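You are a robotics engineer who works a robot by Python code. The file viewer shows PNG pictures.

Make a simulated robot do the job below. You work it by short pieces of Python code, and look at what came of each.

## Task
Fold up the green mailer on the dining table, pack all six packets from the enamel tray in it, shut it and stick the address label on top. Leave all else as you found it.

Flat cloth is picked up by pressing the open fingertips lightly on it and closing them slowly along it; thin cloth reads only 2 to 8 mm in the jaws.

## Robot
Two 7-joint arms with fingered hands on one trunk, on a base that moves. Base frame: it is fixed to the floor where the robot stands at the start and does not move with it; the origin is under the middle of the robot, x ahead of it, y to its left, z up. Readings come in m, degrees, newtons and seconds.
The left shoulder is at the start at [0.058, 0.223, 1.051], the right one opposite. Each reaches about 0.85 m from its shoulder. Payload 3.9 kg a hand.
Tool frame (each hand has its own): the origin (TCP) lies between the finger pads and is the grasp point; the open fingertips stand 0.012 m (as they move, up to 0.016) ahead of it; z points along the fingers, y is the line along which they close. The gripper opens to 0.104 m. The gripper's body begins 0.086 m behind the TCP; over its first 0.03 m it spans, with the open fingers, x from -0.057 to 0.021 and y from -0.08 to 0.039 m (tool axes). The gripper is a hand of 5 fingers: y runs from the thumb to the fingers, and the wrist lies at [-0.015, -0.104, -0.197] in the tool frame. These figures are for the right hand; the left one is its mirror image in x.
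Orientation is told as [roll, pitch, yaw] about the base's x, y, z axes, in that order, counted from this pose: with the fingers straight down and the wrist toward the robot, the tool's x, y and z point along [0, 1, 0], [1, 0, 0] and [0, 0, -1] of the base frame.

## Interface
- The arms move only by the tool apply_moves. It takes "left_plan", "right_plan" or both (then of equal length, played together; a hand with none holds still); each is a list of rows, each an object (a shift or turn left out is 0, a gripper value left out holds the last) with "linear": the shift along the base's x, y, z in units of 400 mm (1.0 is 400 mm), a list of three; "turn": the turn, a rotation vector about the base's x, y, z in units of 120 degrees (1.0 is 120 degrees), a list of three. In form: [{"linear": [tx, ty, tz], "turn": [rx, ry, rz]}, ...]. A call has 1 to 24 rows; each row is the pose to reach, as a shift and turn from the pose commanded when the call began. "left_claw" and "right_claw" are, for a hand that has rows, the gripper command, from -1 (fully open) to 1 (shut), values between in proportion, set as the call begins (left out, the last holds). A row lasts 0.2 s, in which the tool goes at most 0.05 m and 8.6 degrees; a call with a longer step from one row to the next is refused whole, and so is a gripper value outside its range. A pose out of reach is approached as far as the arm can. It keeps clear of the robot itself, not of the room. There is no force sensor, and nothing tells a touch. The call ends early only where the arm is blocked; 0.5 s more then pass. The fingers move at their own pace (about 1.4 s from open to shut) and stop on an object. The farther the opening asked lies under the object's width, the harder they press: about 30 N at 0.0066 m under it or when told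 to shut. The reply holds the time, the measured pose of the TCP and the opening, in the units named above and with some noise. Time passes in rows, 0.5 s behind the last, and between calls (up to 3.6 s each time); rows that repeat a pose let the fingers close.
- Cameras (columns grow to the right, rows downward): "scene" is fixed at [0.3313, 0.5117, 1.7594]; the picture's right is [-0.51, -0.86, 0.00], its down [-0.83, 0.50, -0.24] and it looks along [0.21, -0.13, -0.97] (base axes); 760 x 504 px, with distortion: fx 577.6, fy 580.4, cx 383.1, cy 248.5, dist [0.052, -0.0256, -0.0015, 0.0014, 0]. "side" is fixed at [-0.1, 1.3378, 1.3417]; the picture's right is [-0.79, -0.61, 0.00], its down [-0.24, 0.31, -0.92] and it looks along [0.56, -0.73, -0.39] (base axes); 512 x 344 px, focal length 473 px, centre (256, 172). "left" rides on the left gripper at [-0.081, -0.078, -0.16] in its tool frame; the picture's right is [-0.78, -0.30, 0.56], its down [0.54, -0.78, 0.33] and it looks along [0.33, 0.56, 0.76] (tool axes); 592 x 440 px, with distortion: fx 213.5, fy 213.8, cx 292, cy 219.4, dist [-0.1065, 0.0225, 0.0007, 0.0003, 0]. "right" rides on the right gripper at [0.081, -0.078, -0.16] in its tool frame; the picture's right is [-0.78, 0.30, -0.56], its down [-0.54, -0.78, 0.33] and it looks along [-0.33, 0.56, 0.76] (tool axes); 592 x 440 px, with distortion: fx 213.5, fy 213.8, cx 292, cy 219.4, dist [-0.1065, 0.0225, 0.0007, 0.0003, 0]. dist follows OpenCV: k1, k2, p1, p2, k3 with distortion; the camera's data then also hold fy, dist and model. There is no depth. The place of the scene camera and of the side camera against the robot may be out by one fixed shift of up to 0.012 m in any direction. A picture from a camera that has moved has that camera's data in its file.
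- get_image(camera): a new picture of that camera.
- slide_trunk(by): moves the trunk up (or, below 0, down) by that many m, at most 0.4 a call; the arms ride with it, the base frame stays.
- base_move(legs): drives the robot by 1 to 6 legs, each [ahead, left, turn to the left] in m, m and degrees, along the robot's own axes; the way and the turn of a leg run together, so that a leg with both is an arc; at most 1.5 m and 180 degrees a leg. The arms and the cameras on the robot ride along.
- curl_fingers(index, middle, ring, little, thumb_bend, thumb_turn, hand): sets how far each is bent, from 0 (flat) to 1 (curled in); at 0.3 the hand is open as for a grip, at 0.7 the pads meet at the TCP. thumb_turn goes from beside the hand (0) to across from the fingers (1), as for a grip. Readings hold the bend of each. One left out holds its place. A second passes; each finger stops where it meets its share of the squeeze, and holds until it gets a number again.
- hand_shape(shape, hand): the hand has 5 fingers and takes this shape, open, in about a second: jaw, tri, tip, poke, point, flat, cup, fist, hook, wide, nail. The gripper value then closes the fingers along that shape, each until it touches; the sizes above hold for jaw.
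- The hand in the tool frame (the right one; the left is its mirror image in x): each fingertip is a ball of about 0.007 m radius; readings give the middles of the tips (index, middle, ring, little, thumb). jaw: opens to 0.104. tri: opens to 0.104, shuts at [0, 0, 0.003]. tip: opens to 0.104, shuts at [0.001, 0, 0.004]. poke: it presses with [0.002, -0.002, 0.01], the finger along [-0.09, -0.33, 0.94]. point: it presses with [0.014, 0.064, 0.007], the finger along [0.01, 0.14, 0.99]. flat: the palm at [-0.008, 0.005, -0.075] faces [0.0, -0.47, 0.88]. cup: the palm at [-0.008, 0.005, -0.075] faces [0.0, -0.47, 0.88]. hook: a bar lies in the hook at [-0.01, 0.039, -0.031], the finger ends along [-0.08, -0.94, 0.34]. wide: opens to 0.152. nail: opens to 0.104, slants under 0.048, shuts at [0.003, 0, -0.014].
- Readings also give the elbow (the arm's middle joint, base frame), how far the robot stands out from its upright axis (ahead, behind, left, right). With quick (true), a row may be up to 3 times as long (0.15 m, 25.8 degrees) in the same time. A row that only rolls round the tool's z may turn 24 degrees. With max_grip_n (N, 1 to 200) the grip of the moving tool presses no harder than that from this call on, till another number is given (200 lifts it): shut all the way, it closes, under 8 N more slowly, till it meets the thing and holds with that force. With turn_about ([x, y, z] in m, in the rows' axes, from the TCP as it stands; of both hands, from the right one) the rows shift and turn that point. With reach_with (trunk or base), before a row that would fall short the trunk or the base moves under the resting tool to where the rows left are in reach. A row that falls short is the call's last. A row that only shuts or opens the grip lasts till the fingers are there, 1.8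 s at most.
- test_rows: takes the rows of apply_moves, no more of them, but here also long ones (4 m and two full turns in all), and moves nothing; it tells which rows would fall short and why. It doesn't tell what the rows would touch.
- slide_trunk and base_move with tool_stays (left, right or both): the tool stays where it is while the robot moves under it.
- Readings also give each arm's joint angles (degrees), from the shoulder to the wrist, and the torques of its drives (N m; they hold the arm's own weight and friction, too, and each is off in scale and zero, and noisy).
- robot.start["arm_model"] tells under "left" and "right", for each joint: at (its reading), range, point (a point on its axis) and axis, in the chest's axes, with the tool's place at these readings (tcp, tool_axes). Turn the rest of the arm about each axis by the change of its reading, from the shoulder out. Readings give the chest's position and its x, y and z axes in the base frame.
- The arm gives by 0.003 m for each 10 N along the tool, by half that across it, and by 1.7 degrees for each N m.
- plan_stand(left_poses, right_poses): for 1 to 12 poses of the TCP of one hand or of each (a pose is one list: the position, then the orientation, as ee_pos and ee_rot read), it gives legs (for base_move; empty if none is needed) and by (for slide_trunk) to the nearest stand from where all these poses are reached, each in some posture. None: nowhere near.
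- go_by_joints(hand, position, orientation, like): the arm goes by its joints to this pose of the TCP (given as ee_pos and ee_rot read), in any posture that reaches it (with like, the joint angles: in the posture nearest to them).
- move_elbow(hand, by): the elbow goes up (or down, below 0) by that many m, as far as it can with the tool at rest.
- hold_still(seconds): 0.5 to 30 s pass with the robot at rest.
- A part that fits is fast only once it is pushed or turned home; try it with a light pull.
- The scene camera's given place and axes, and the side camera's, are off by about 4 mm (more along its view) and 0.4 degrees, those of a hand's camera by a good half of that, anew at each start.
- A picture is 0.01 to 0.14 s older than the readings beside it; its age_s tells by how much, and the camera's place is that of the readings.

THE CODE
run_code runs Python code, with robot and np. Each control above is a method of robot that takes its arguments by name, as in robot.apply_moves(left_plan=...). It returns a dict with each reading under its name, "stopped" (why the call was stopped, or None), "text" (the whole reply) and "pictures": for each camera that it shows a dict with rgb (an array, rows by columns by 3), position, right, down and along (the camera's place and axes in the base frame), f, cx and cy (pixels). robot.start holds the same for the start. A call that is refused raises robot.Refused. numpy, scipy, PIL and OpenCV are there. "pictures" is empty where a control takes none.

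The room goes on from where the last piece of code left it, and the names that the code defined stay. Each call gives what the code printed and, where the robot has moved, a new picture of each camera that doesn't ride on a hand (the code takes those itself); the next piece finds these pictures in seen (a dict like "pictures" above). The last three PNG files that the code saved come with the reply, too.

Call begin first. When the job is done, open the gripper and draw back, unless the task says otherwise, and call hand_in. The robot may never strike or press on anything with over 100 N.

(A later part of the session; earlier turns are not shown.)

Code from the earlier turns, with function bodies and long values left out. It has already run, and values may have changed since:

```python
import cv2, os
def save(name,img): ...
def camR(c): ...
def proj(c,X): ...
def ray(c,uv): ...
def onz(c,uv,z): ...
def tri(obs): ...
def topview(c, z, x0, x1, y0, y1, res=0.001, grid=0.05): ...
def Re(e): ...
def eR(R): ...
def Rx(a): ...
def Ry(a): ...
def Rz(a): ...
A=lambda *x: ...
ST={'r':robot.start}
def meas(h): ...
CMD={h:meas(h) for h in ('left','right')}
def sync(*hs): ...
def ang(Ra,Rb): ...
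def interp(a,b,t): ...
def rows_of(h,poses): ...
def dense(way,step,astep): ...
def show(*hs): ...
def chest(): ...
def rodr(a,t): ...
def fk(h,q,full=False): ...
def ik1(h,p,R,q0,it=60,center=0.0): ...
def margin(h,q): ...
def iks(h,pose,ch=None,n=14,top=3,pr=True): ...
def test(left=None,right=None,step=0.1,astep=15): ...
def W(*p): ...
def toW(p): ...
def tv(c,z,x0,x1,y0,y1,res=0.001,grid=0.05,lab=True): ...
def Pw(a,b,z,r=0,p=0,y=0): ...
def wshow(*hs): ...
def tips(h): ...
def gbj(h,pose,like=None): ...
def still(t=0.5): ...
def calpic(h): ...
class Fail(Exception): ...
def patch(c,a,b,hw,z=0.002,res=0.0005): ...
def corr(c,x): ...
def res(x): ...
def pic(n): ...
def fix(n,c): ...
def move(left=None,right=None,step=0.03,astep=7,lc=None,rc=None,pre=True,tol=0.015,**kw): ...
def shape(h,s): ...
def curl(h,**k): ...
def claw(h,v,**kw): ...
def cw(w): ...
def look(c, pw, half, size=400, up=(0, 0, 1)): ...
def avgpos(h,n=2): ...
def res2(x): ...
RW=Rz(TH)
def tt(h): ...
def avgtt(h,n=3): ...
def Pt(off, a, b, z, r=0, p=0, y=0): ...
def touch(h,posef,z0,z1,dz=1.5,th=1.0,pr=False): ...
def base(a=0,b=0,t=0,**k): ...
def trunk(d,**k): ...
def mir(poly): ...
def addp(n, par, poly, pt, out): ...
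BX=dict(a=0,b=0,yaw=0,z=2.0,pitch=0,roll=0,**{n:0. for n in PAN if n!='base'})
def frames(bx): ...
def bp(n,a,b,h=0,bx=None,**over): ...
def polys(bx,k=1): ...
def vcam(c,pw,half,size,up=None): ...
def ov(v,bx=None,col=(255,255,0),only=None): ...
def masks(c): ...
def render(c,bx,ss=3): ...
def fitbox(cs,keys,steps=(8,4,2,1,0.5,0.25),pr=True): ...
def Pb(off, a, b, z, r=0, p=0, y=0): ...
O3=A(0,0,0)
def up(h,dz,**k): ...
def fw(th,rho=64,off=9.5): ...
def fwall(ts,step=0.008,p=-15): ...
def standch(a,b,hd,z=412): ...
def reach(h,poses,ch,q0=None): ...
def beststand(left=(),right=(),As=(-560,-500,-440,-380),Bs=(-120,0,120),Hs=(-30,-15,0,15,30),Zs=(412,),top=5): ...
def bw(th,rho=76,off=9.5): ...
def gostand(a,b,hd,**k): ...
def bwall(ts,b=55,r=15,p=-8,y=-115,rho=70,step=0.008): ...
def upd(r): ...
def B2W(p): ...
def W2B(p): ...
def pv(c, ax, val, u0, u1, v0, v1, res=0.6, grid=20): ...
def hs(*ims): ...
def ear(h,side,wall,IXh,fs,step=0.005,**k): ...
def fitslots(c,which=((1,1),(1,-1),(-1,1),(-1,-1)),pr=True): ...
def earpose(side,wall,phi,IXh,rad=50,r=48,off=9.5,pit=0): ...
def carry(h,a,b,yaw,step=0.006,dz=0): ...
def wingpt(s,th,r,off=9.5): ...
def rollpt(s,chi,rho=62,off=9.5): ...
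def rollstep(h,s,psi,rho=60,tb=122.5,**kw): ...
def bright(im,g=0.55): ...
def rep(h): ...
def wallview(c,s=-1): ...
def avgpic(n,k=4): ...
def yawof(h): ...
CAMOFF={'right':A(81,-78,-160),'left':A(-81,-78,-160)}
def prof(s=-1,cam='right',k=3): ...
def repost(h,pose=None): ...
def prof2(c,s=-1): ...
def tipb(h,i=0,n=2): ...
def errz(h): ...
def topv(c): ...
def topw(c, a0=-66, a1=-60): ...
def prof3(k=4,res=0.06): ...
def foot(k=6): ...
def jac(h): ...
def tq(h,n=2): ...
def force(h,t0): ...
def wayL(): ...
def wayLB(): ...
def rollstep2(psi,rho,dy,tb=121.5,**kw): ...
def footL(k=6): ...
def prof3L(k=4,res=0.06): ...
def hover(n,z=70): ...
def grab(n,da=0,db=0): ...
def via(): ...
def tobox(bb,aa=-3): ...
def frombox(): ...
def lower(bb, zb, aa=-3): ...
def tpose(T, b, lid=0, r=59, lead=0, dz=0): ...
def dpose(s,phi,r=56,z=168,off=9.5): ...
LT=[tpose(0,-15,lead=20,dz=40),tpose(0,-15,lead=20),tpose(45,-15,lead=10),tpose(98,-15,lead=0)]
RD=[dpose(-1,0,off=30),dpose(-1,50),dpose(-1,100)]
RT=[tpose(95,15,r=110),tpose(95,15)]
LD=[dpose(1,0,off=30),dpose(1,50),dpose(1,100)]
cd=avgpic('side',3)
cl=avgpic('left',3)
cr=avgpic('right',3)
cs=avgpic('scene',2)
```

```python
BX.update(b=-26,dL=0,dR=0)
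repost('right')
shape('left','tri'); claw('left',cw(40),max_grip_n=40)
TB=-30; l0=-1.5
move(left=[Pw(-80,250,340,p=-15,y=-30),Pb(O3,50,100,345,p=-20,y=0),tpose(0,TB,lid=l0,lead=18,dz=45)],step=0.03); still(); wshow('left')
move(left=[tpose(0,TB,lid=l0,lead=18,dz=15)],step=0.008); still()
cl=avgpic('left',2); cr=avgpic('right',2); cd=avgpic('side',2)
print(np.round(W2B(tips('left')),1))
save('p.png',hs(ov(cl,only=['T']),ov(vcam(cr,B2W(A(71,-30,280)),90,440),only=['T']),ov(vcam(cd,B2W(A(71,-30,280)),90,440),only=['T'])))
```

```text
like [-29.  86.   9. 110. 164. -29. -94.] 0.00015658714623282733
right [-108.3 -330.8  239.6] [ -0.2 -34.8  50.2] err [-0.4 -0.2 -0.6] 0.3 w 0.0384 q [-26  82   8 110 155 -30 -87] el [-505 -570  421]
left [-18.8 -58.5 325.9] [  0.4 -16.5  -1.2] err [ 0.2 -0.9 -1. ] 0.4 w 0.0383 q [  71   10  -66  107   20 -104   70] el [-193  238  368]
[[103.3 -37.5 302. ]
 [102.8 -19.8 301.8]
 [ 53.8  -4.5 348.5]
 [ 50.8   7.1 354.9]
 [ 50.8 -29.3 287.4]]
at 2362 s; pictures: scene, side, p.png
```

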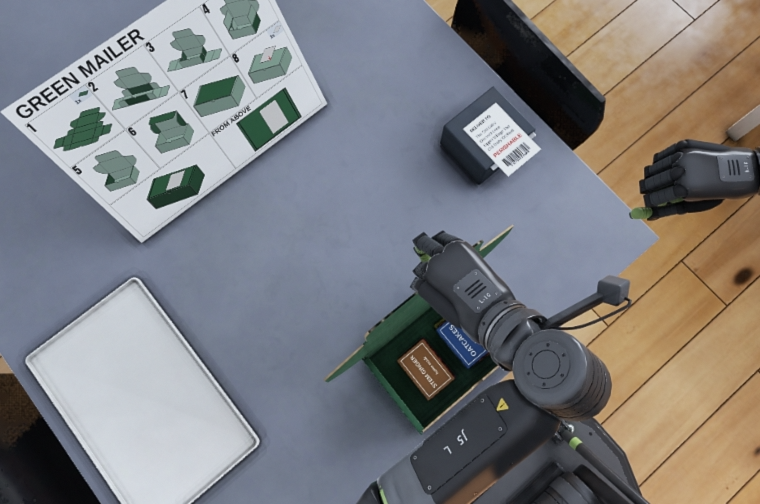

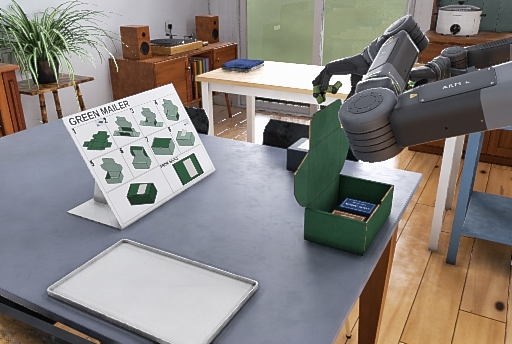

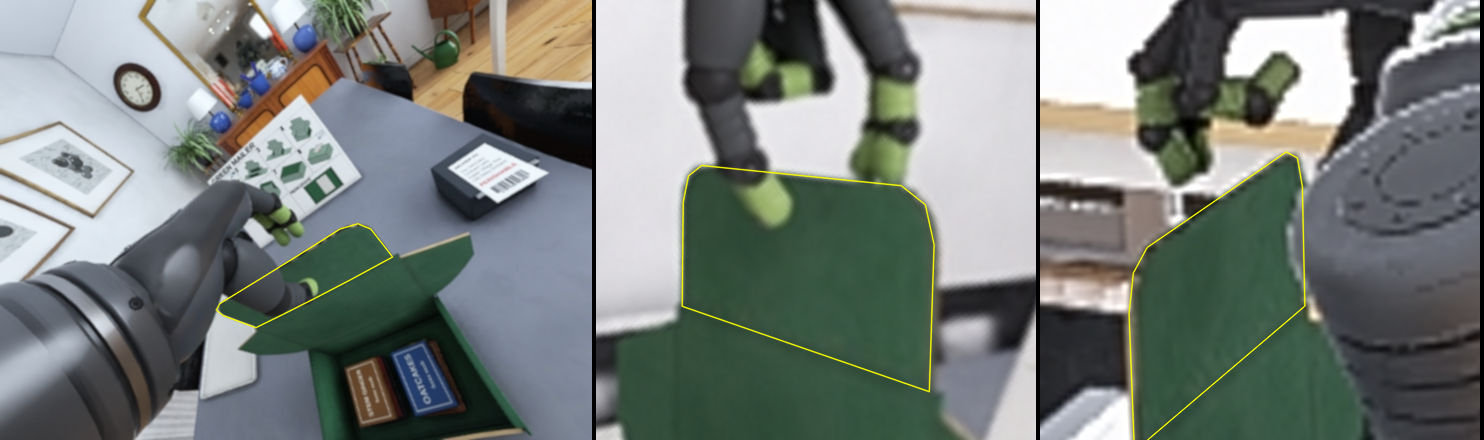

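```python
move(left=tpose(0,TB,lid=l0,lead=18),step=0.006); claw('left',1,max_grip_n=40); still(1); rep('left')
def tp(T,b=None,**k): return tpose(T,TB if b is None else b,lid=l0,lead=np.interp(T,[0,45,95],[18,14,4]),dz=-np.interp(T,[0,10,45,95],[0,4,4,2]),**k)
move(left=[tp(T) for T in (8,16,24,32,40,45)],step=0.005,astep=4,tol=0.02); still(); rep('left')
cl=avgpic('left',2); cr=avgpic('right',2); cd=avgpic('side',2); cs=avgpic('scene',2)
BX['T']=45; fitbox([cs,cd,cl,cr],['lid','T'],steps=(4,2,1))
save('p.png',hs(ov(cl),ov(vcam(cr,B2W(A(40,-30,180)),170,440)),ov(vcam(cd,B2W(A(40,-30,180)),170,440))))
```

```text
0.0 [[82.8, -21.3, 279.4], [71.1, -30.4, 277.2]] err [ 0.5 -0.2 -0.8] 0.4
0.0 [[37.5, -24.1, 270.1], [29.4, -31.9, 260.3]] err [-3.1 -1.6  5.2] 0.3
{'lid': 0.5, 'T': 41} 23822
at 2369 s; pictures: scene, side, p.png
```

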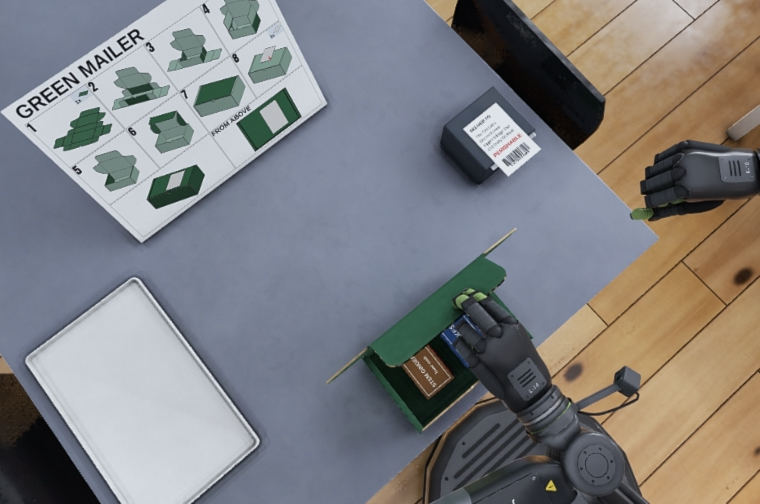

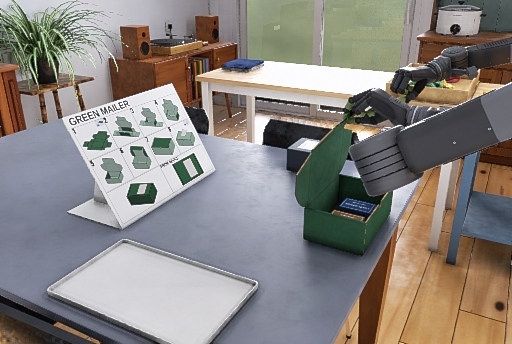

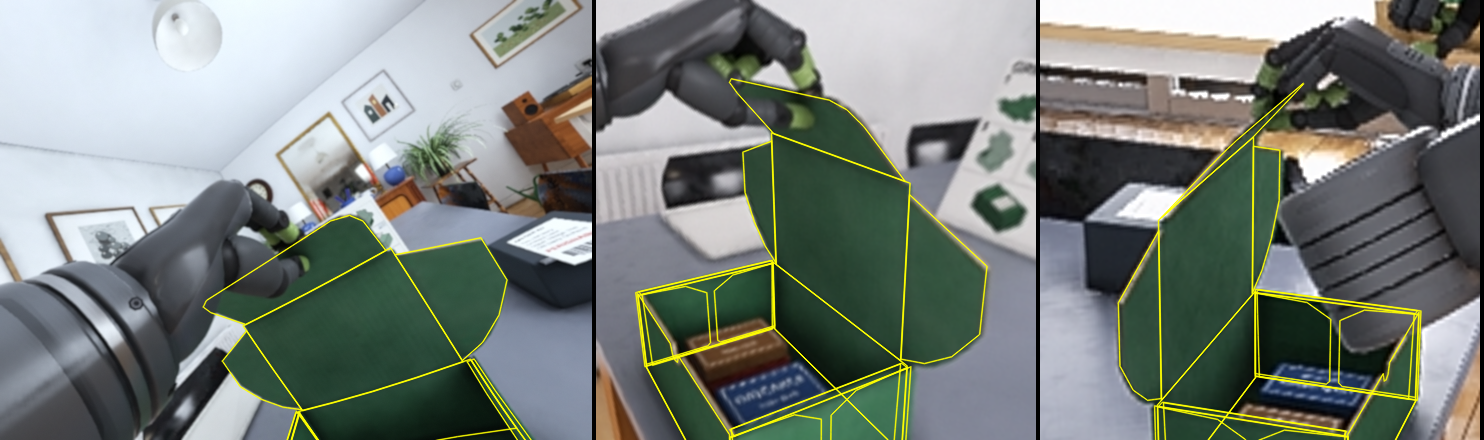

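```python
wshow('left')
for T in (55,65,75,85,92,98):
    move(left=[tp(T)],step=0.005,astep=4,tol=0.02); still(); wshow('left')
    el=toW(ST['r']['left_elbow'])*1000
    if el[2]<95 and el[0]>-290: print('elbow low'); break
cl=avgpic('left',2); cr=avgpic('right',2); cd=avgpic('side',2); cs=avgpic('scene',2)
BX['T']=T-3; fitbox([cs,cd,cl,cr],['lid','T'],steps=(4,2,1))
save('p.png',hs(ov(cl),ov(vcam(cr,B2W(A(40,-30,180)),170,440)),ov(vcam(cd,B2W(A(40,-30,180)),170,440))))
```

```text
left [-64.2 -58.3 266.9] [ -0.6 -57.6  -0.8] err [-3.1 -1.6  5.2] 0.3 w 0.0 q [  60   14  -99  116  -38 -103   90] el [-226  262  302]
left [-69.9 -57.2 259.9] [ -0.4 -65.7  -1. ] err [-2.  -0.6  5.5] 0.3 w 0.0 q [  56   14 -101  112  -51 -102   92] el [-241  259  279]
left [-76.2 -57.7 251.1] [ -0.6 -73.9  -0.8] err [-3.  -1.3  5. ] 0.5 w 0.0 q [  52   14 -103  106  -63 -101   94] el [-256  262  259]
left [-78.5 -57.5 240.9] [ -1.8 -81.6   0.2] err [-1.5 -1.1  4. ] 0.4 w 0.0 q [  48   13 -103  100  -74 -100   98] el [-270  257  244]
left [-82.4 -56.9 230.3] [-26.1 -89.6  24.6] err [-3.3 -0.6  3.1] 0.3 w 0.0 q [  44   12 -103   91  -84 -100  104] el [-284  252  232]
left [-82.7 -57.3 223.2] [-179.6  -84.5  178.2] err [-3.2 -1.   2.9] 0.4 w 0.0 q [  41   11 -101   84  -91 -100  108] el [-292  242  219]
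left [-83.1 -56.5 218. ] [-179.1  -79.2  177.5] err [-4.  -0.1  3.7] 0.5 w 0.0 q [  39    9  -98   77  -98 -101  112] el [-302  234  208]
{'lid': -0.5, 'T': 98} 24631
at 2377 s; pictures: scene, side, p.png
```

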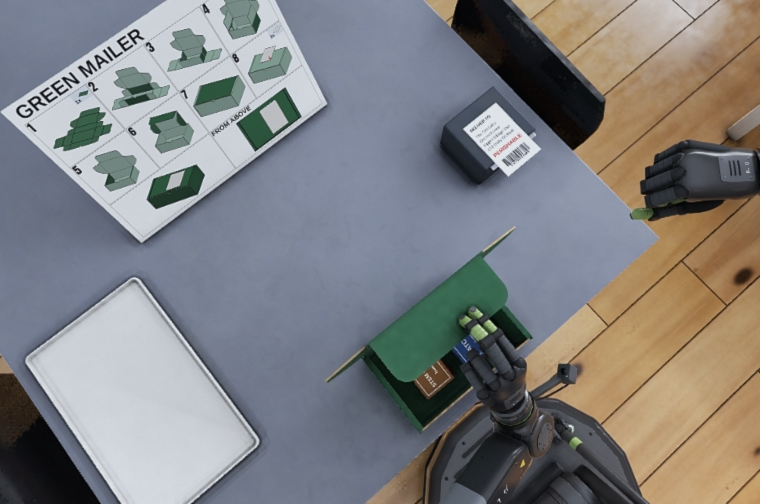

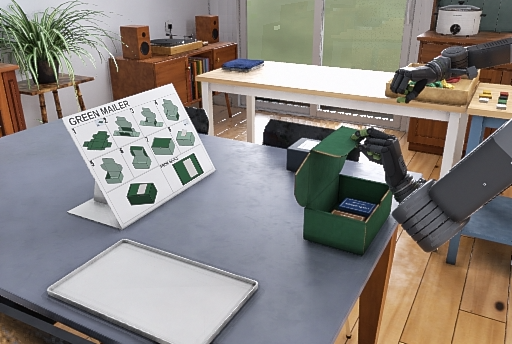

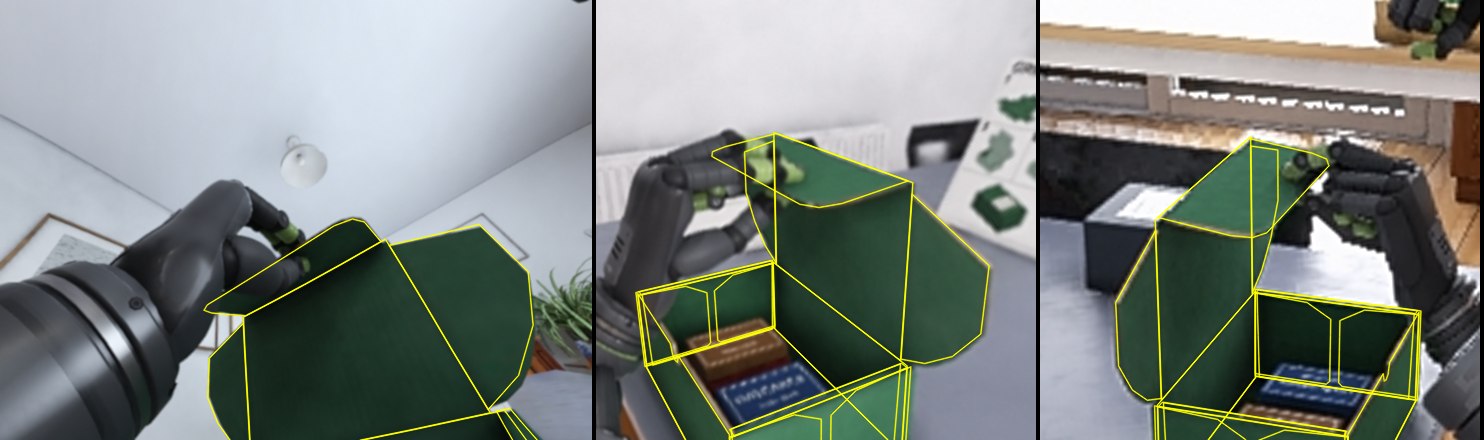

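```python
move(left=[tpose(93,TB,lid=l0-1,lead=0,dz=-2)],step=0.005,astep=4,tol=0.02); still(); wshow('left')
def dpose(s,phi,r=56,z=168,off=9.5,p=None,yaw=None):
    t=np.radians(phi); a=AH-r*np.sin(t)+off*np.cos(t); b=s*(102.5+r*np.cos(t)+off*np.sin(t))
    yaw=np.interp(phi,[0,60,100],[80,80,68]) if yaw is None else yaw
    p=np.interp(phi,[0,50],[-48,-60]) if p is None else p
    return Pb(A(-s*9,6,4),a,b,z,p=p,y=-s*yaw)
AH=73
shape('right','tri'); claw('right',1,max_grip_n=30); print(np.round(avgtt('right'),1))
RD=[dpose(-1,0,r=105,off=25),dpose(-1,0,off=22),dpose(-1,0),dpose(-1,25),dpose(-1,50),dpose(-1,75),dpose(-1,100)]
print(np.round(reach('right',RD,chest()))); print(np.round(reach('right',RD,standch(-520,-20,0,420))))
```

```text
left [-78.7 -56.7 222.6] [-165.7  -89.2  164.1] err [-1.7 -0.4  2.2] 0.5 w 0.0 q [ 38  12 -96  88 -90 -95 105] el [-305  253  207]
[[  9.3  34.2   4.2]
 [ -8.9  -0.2   2.4]
 [-24.9  -6.7 -55. ]
 [-36.1  -7.6 -61.9]
 [  3.3  -0.9   1.7]]
[33. 38. 39. 37. 36. 41. 45.]
[34. 41. 42. 40. 38. 41. 41.]
at 2387 s; pictures: scene, side
```

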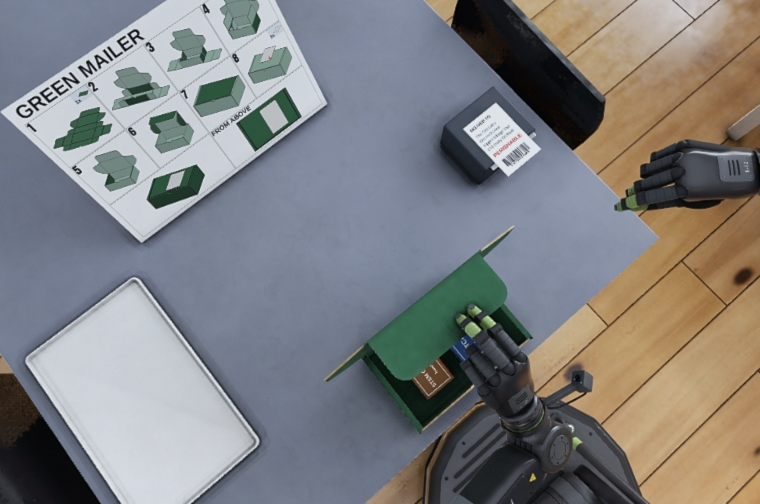

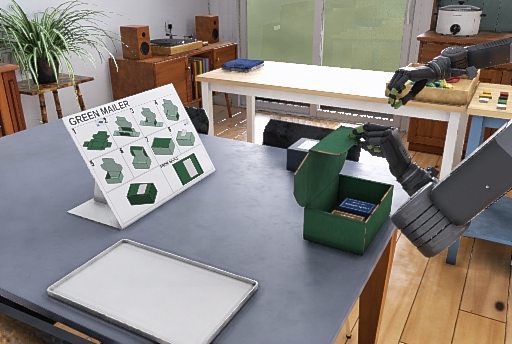

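```python
claw('right',cw(60)); still(1); claw('right',cw(2)); still(1); print(np.round(avgtt('right'),1))
move(right=[dpose(-1,0,r=125,off=10,z=200),RD[0],RD[1]],step=0.025); still(); wshow('right')
cr=avgpic('right',2); cs=avgpic('scene',2)
print(np.round(W2B(tips('right')),1))
save('p.png',hs(ov(cr,only=['dR','lid']),ov(vcam(cs,B2W(A(50,-120,170)),110,440),only=['dR'])))
```

```text
[[  9.1   0.1   3.5]
 [ -8.4   1.    1.6]
 [-24.9  -4.5 -64.7]
 [-37.3  -4.5 -69.9]
 [ -0.9   2.9  -0.2]]
right [   4.9 -194.1  165.4] [ -0.  -47.9  78.7] err [ 0.3  1.  -0.8] 0.1 w 0.0002 q [ 39  36 -35  61 134 -72 -94] el [-323 -430  265]
[[  94.4 -161.8  163.1]
 [ 111.5 -165.6  165.1]
 [ 118.5 -220.6  205.4]
 [ 130.1 -226.5  208.9]
 [ 104.1 -164.4  167.7]]
at 2398 s; pictures: scene, side, p.png
```

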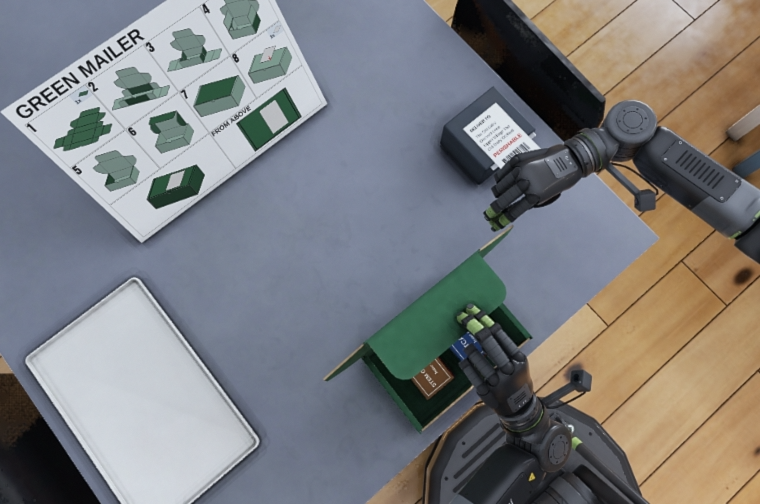

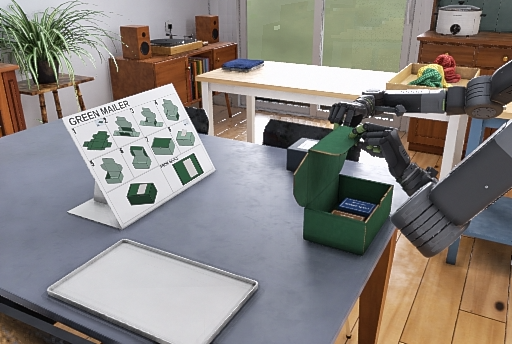

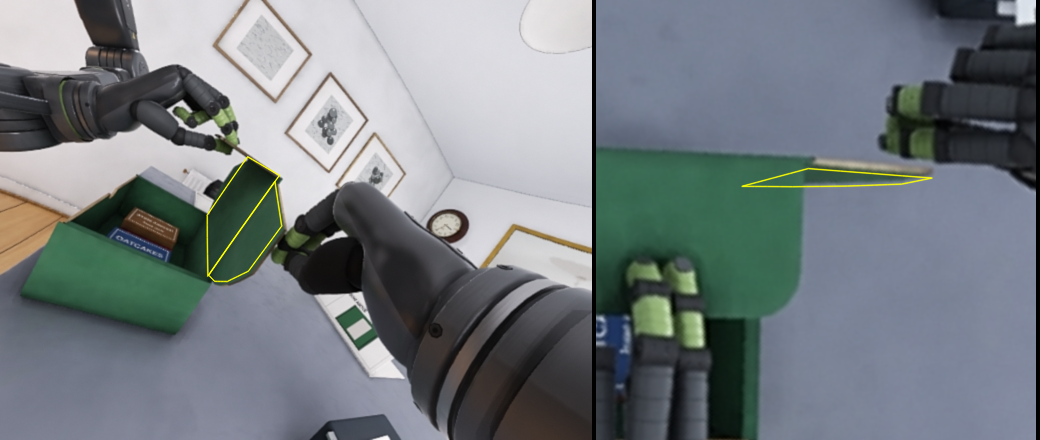

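```python
AH=75
def dpose(s,phi,r=56,z=168,off=9.0,p=None,yaw=None):
    t=np.radians(phi); a=AH-r*np.sin(t)+off*np.cos(t); b=s*(102.5+r*np.cos(t)+off*np.sin(t))
    yaw=np.interp(phi,[0,60,100],[82,80,68]) if yaw is None else yaw
    p=np.interp(phi,[0,50,90],[-48,-60,-66]) if p is None else p
    return Pb(A(-s*9,1,3.5),a,b,z,p=p,y=-s*yaw)
move(right=[dpose(-1,ph) for ph in (0,10,20,30,40,50)],step=0.006,astep=4); still(); rep('right'); rep('left')
cl=avgpic('left',2); cr=avgpic('right',2); cd=avgpic('side',2); cs=avgpic('scene',2)
BX.update(dR=48,T=92,lid=-2); fitbox([cs,cd,cl,cr],['a','b','yaw','lid','T','dR'],steps=(4,2,1))
save('p.png',hs(ov(cl),ov(cr),ov(vcam(cs,B2W(A(20,-30,130)),190,440))))
```

```text
0.0002 [[55.0, -151.0, 168.3], [47.5, -150.4, 170.8]] err [ 0.2 -1.1 -0.7] 0.3
0.0 [[19.1, -23.0, 225.8], [19.2, -31.0, 212.7]] err [-2.2 -0.6 -0.3] 0.4
{'a': -93.5, 'b': -28, 'yaw': -1.8, 'lid': -2, 'T': 97, 'dR': 52} 24920
at 2402 s; pictures: scene, side, p.png
```

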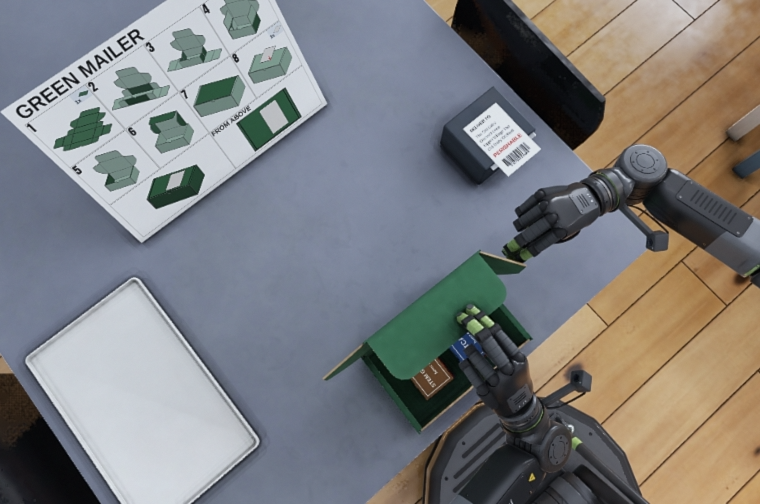

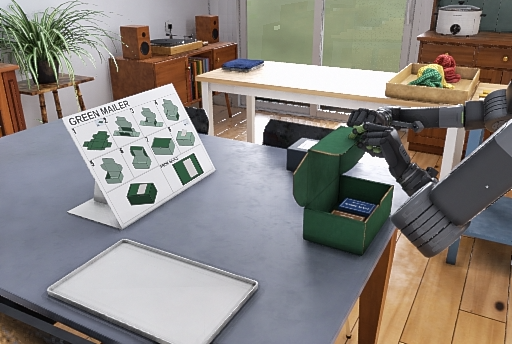

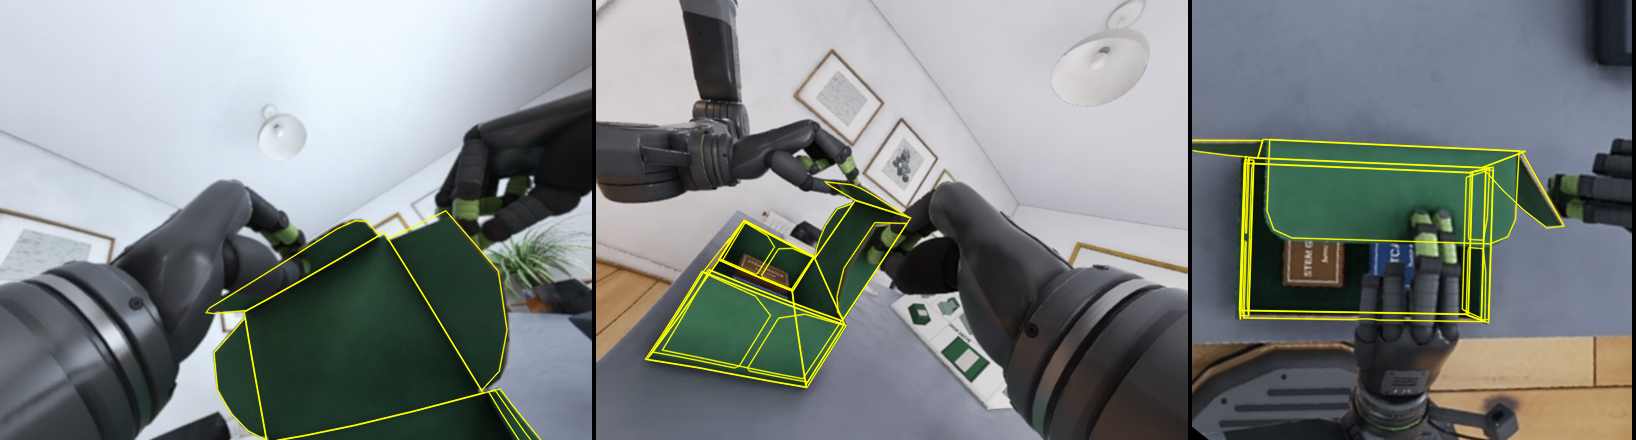

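```python
move(left=[tpose(90,TB,lid=l0-1,lead=2,dz=0)],step=0.005,astep=4,tol=0.02)
move(right=[dpose(-1,ph) for ph in (60,70,80,90,98)],step=0.006,astep=4); still(); rep('right'); rep('left')
cl=avgpic('left',2); cr=avgpic('right',2); cd=avgpic('side',2); cs=avgpic('scene',2)
BX.update(dR=98,T=92); fitbox([cs,cd,cl,cr],['a','b','yaw','lid','T','dR'],steps=(2,1))
save('p.png',hs(bright(ov(cl,only=['dR']),0.7),bright(cr['rgb'],0.7),ov(vcam(cs,B2W(A(20,-30,130)),190,440))))
```

```text
0.0002 [[32.9, -112.3, 168.4], [25.6, -110.3, 170.8]] err [-1.  -0.6 -0.4] 0.1
0.0 [[21.1, -18.0, 230.9], [21.2, -28.3, 218.9]] err [0.1 1.  1.3] 0.3
{'a': -92.5, 'b': -28, 'yaw': -3.0, 'lid': -2, 'T': 93, 'dR': 109} 26418
at 2405 s; pictures: scene, side, p.png
```

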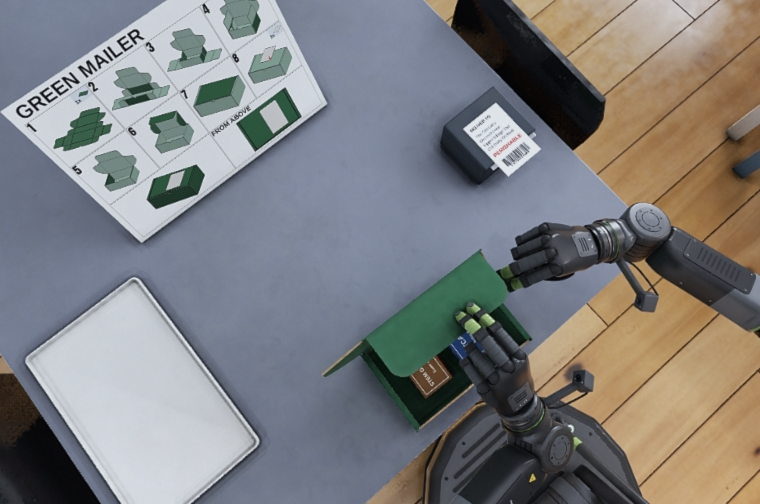

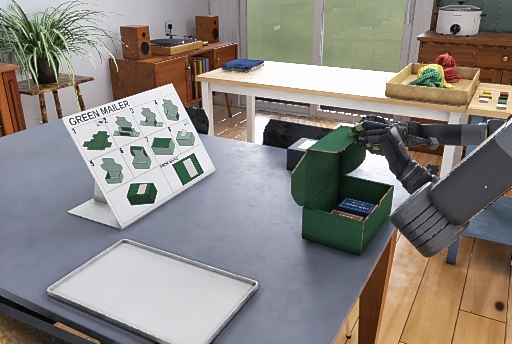

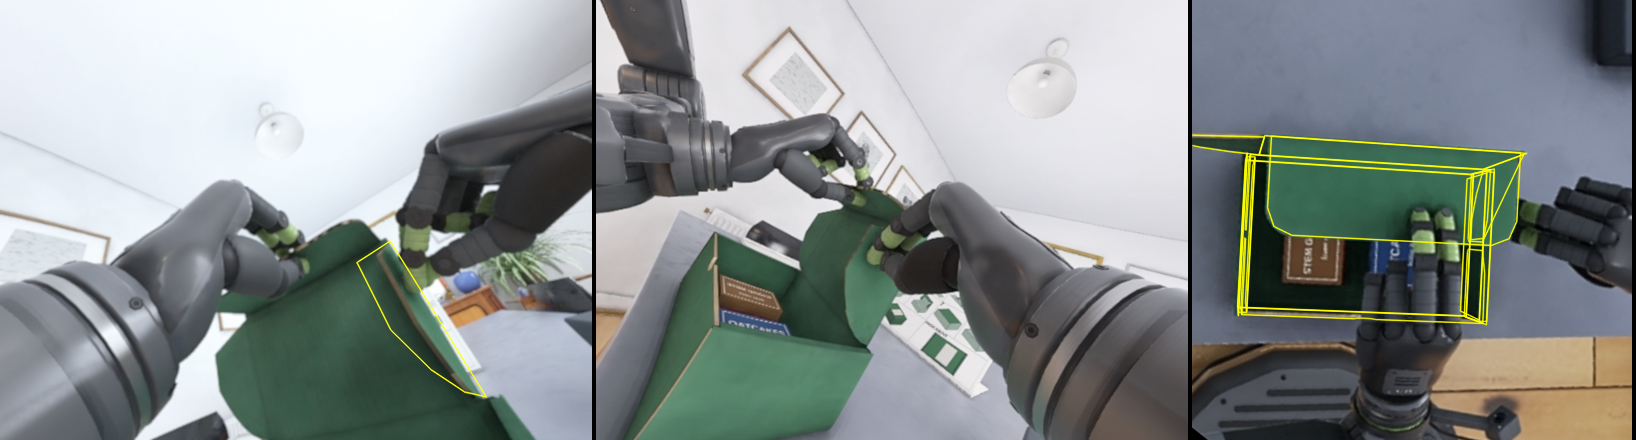

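```python
def edgeang(c,n,lo=60,hi=130,key=None):
    s=1 if n=='dL' else -1; im=c['rgb'].astype(np.float32); tan=im[...,0]-0.55*im[...,1]
    o=[]
    for ph in np.arange(lo,hi,0.5):
        if n=='T': P=np.array([bp('T',366,b,T=ph) for b in np.linspace(*key,25)])
        else: P=np.array([bp(n,x,s*174,**{n:ph}) for x in np.linspace(214,245,15)]+[bp(n,213-28*t,s*(174-21*t),**{n:ph}) for t in np.linspace(0,0.7,10)])
        uv=proj(c,W(P/1000)).astype(np.float32)
        v=cv2.remap(im,uv[:,0][None],uv[:,1][None],cv2.INTER_LINEAR)[0]
        o.append((np.median(v[:,0]-v[:,2]),ph))
    o=np.array(o); i=np.argmax(o[:,0]); return o[i,1],round(o[i,0],1)
cl=avgpic('left',4); print(edgeang(cl,'dR'))
BX['dR']=edgeang(cl,'dR')[0]
save('p.png',bright(ov(vcam(cl,B2W(A(30,-100,150)),80,560),only=['dR','lid','sR']),0.6))
```

```text
(np.float64(77.5), np.float64(42.9))
at 2405 s; pictures: p.png
```

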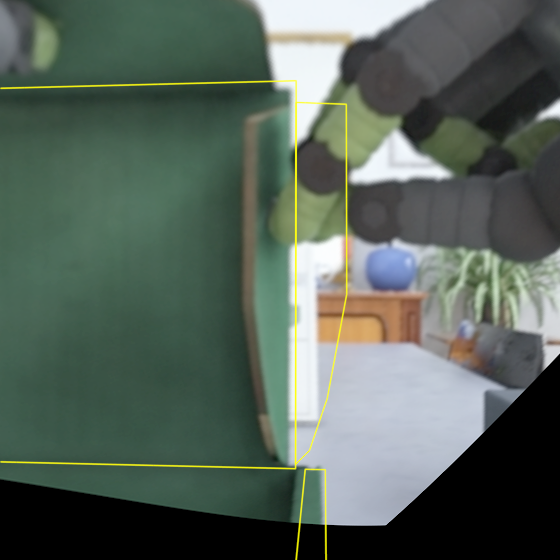

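```python
p,R=CMD['right']; move(right=(p+RW@Rz(BX['yaw'])@A(0,0.0055,0),R),step=0.003); still()
def dview(c,s=-1): return bright(vcam(c,B2W(A(30,s*100,150)),80,480)['rgb'],0.6)
i0=dview(avgpic('left',3))
for i in range(8): still(30)
i1=dview(avgpic('left',3))
p,R=CMD['right']; move(right=(p+RW@Rz(BX['yaw'])@A(0,-0.045,0),R),step=0.005); still(2)
i2=dview(avgpic('left',3))
save('p.png',hs(i0,i1,i2))
```

```text
at 2651 s; pictures: scene, side, p.png
```

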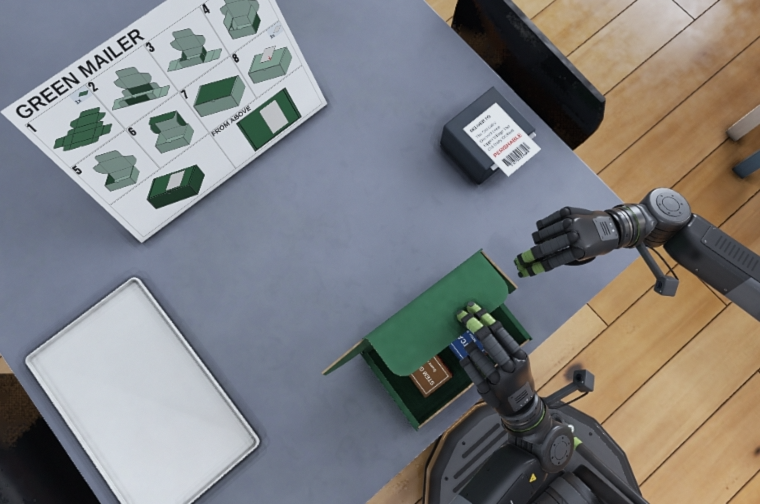

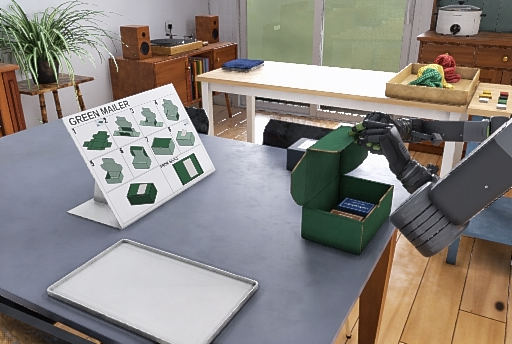

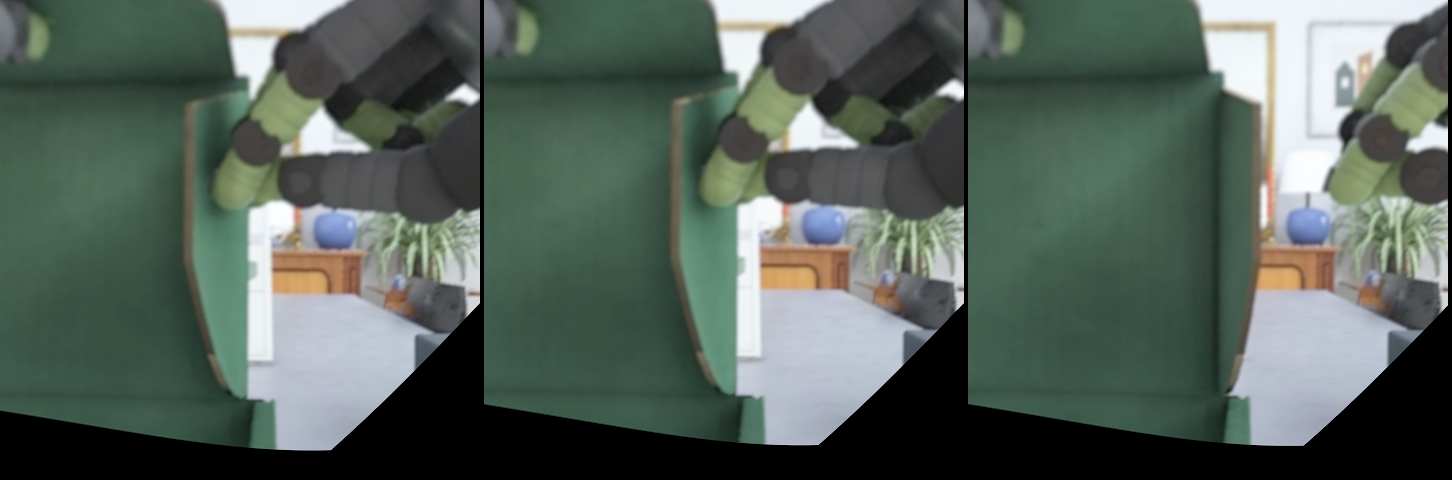

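```python
def dpose2(s,phi,**k):
    return dpose(s,phi,z=np.interp(phi,[90,110],[165,158]),p=np.interp(phi,[0,50,90,115],[-48,-60,-66,-72]),yaw=np.interp(phi,[0,60,100,130],[82,80,68,52]),off=7.0,**k)
move(right=[dpose2(-1,ph) for ph in (70,80,90,100,110,119)],step=0.006,astep=4); still(2); rep('right'); rep('left')
i0=dview(avgpic('left',3))
move(right=[dpose2(-1,ph) for ph in (110,100,90,80,65)],step=0.006,astep=4); still(2)
i1=dview(avgpic('left',3)); still(20); i2=dview(avgpic('left',3))
save('p.png',hs(i0,i1,i2))
```

```text
0.0002 [[36.7, -91.5, 159.3], [29.8, -88.4, 161.6]] err [0.4 0.8 0.7] 0.3
0.0 [[19.7, -20.9, 233.1], [19.1, -28.3, 220.7]] err [-2.   1.   2.1] 0.3
at 2682 s; pictures: scene, side, p.png
```

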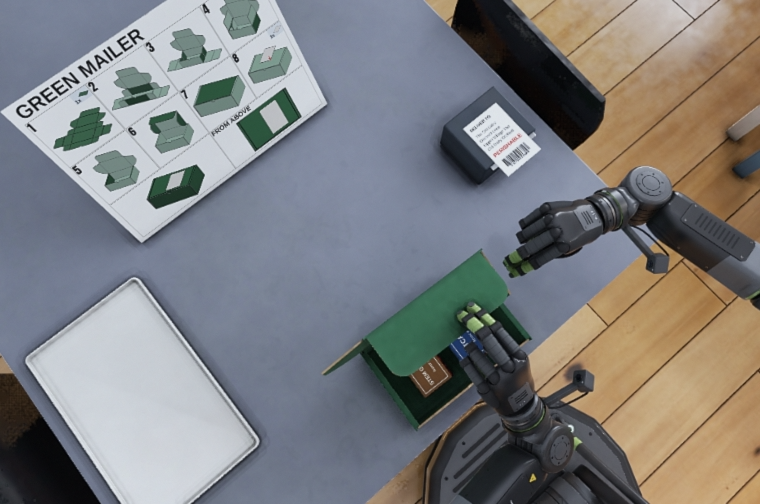

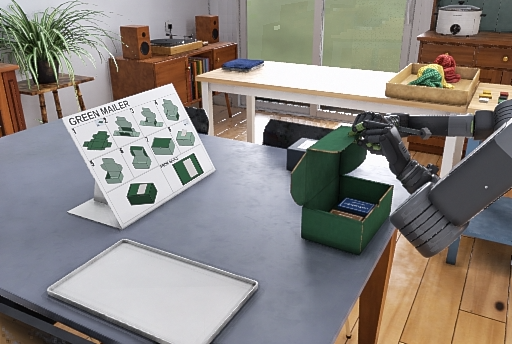

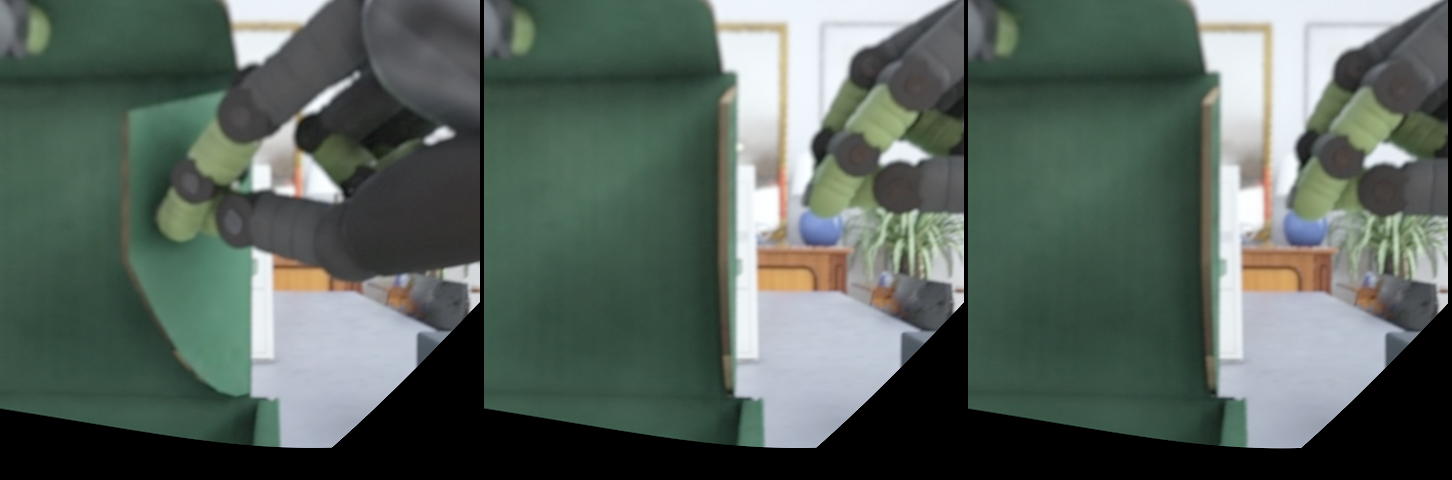

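```python
move(right=[dpose2(-1,ph) for ph in (80,90,100,110,119,126)],step=0.006,astep=4); still(2)
i0=dview(avgpic('left',3))
move(right=[dpose2(-1,ph) for ph in (119,110,100,90,80,65)],step=0.006,astep=4); still(2)
i1=dview(avgpic('left',3))
move(right=[dpose(-1,70,r=110,off=30,z=175,p=-60,yaw=65)],step=0.02); still()
def Tview(c): return bright(ov(vcam(c,B2W(A(35,-97,215)),60,480),only=['T','lid']),0.7)
cr=avgpic('right',3)
print(np.round(W2B(toW(cr['position'])*1000)))
save('p.png',hs(i0,i1,Tview(cr)))
```

```text
[-160. -301.  189.]
at 2693 s; pictures: scene, side, p.png
```

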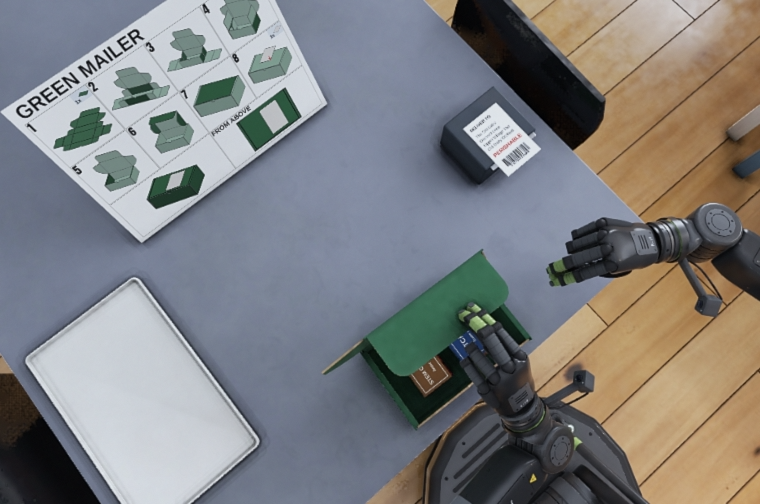

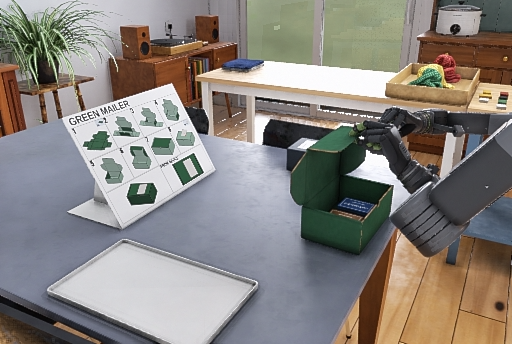

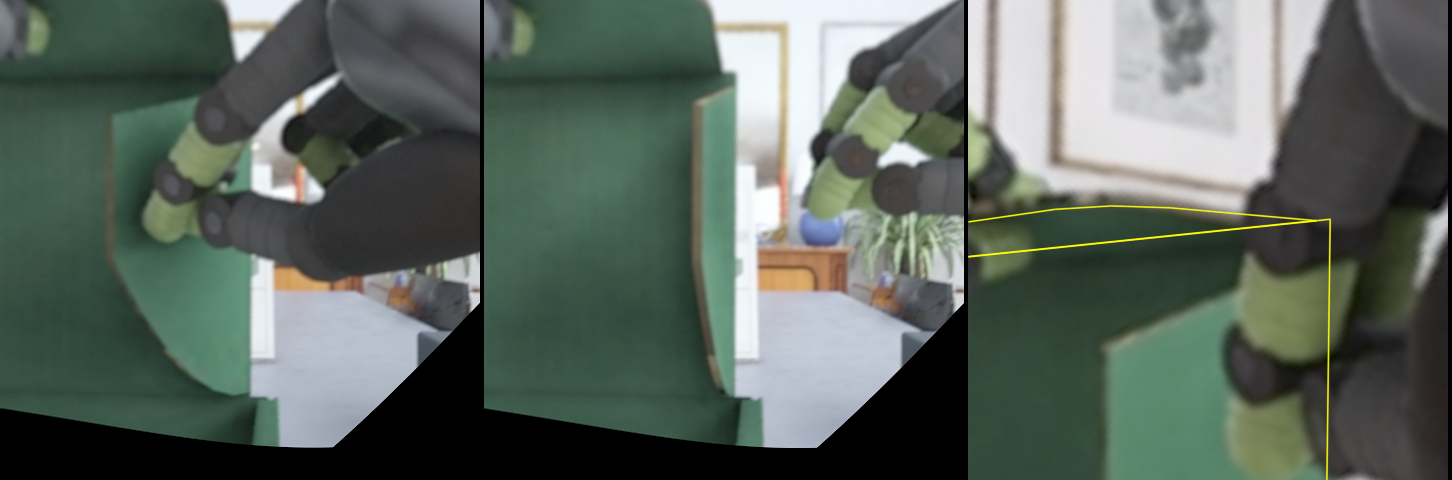

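```python
BX['dR']=95
move(right=Pb(CAMOFF['right'],-60,-330,225,p=-60,y=45),step=0.02); still()
PH=CMD['left']; qb=W2B(toW(PH[0])*1000); print(qb)
TB=qb[1]; crease=A(qb[0]+59,0,222.9); print(crease)
def tp2(T,p): 
    t=np.radians(T-2); return Pb(O3,crease[0]-59*np.sin(t),TB,223+59*np.cos(t)-(T-90)*0.08,p=p,y=0)
move(left=[tp2(T,p) for T,p in ((97,-92),(104,-94),(110,-96),(117,-98))],step=0.005,astep=3,tol=0.02); still(2); wshow('left')
cr=avgpic('right',3); BX['T']=115; i0=Tview(cr)
move(left=[tp2(T,p) for T,p in ((110,-96),(104,-94),(97,-92),(91,-90))],step=0.005,astep=3,tol=0.02)
claw('left',cw(45),max_grip_n=30); still(2)
cr=avgpic('right',3); BX['T']=90; i1=Tview(cr)
save('p.png',hs(i0,i1,dview(avgpic('left',3))))
```

```text
[ 17.7667 -29.6658 225.4408]
[ 76.7667   0.     222.9   ]
left [-71.8 -58.7 200.4] [-179.   -81.6  176. ] err [-1.1  0.1  4.5] 0.4 w 0.0 q [ 38   9 -97  74 -97 -99 116] el [-309  229  205]
at 2706 s; pictures: scene, side, p.png
```

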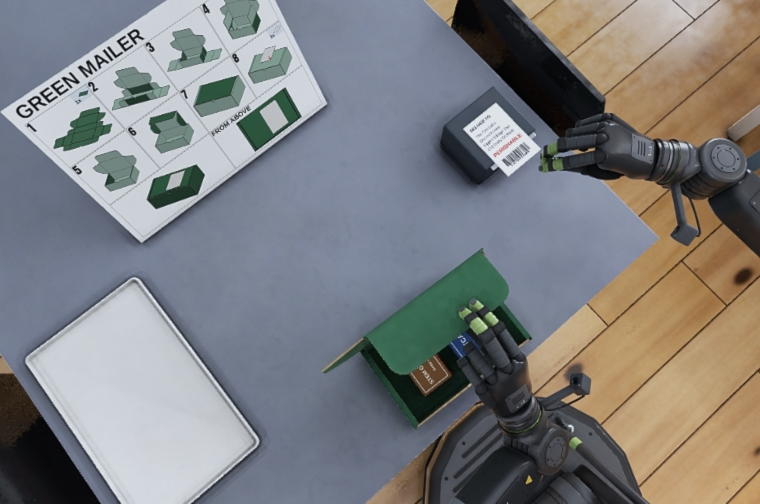

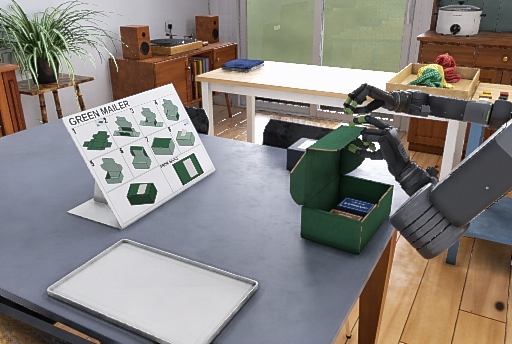

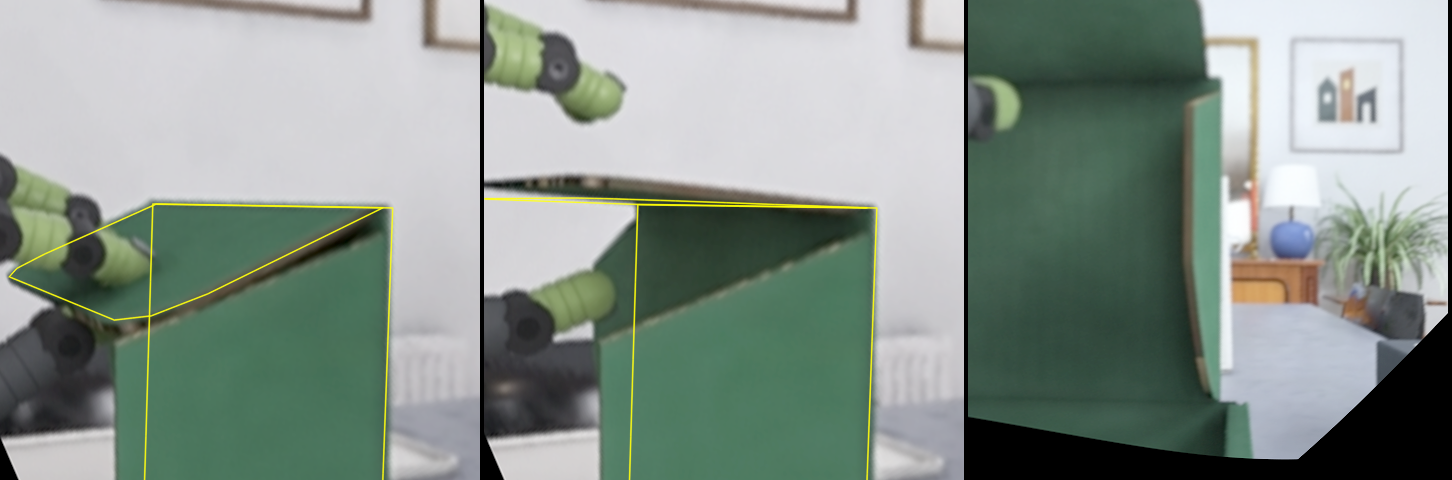

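```python
BX['T']=86
p,R=CMD['left']
move(left=[(p+RW@A(-0.05,0,0.005),R),Pb(O3,-55,90,225,p=-78,y=-15),Pb(O3,-30,240,205,p=-60,y=-50)],step=0.025); still(); wshow('left')
claw('left',cw(60)); still(1); claw('left',cw(2),max_grip_n=30); still(1); print(np.round(avgtt('left',2),1))
claw('right',cw(40)); 
cl=avgpic('left',2); cr=avgpic('right',2); cd=avgpic('side',2); cs=avgpic('scene',2)
fitbox([cs,cd,cl,cr],['a','b','yaw','lid','T','dL'],steps=(2,1))
l0=BX['lid']; T0=BX['T']
move(right=[Pb(O3,-55,-120,230,p=-72,y=20),tpose(T0,25,lid=l0,r=115,lead=-4),tpose(T0,25,lid=l0,r=85,lead=-2)],step=0.025); still(); wshow('right')
cl=avgpic('left',2); cr=avgpic('right',2)
save('p.png',hs(ov(cl),ov(cr)))
```

```text
Traceback (most recent call last):
  File "code175", line 3, in <module>
    move(left=[(p+RW@A(-0.05,0,0.005),R),Pb(O3,-55,90,225,p=-78,y=-15),Pb(O3,-30,240,205,p=-60,y=-50)],step=0.025); still(); wshow('left')
    ~~~~^^^^^^^^^^^^^^^^^^^^^^^^^^^^^^^^^^^^^^^^^^^^^^^^^^^^^^^^^^^^^^^^^^^^^^^^^^^^^^^^^^^^^^^^^^^^^^^^^^^^^^^^^^
  File "code14", line 18, in move
    raise Fail('PRETEST n=%d: '%len(idx)+'\n'.join(l for l in t.split('\n') if 'fingertips at' not in l))
Fail: PRETEST n=15: left hand would fall short: row 14, 15 (row 14: joint 7 at its end (1 is at the shoulder); short by 0.008 m and 2.0 degrees; another posture of the arm reaches the last pose; with reach_with the robot looks for a place from which the rows are in reach)
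at 2706 s; pictures: scene, side
```

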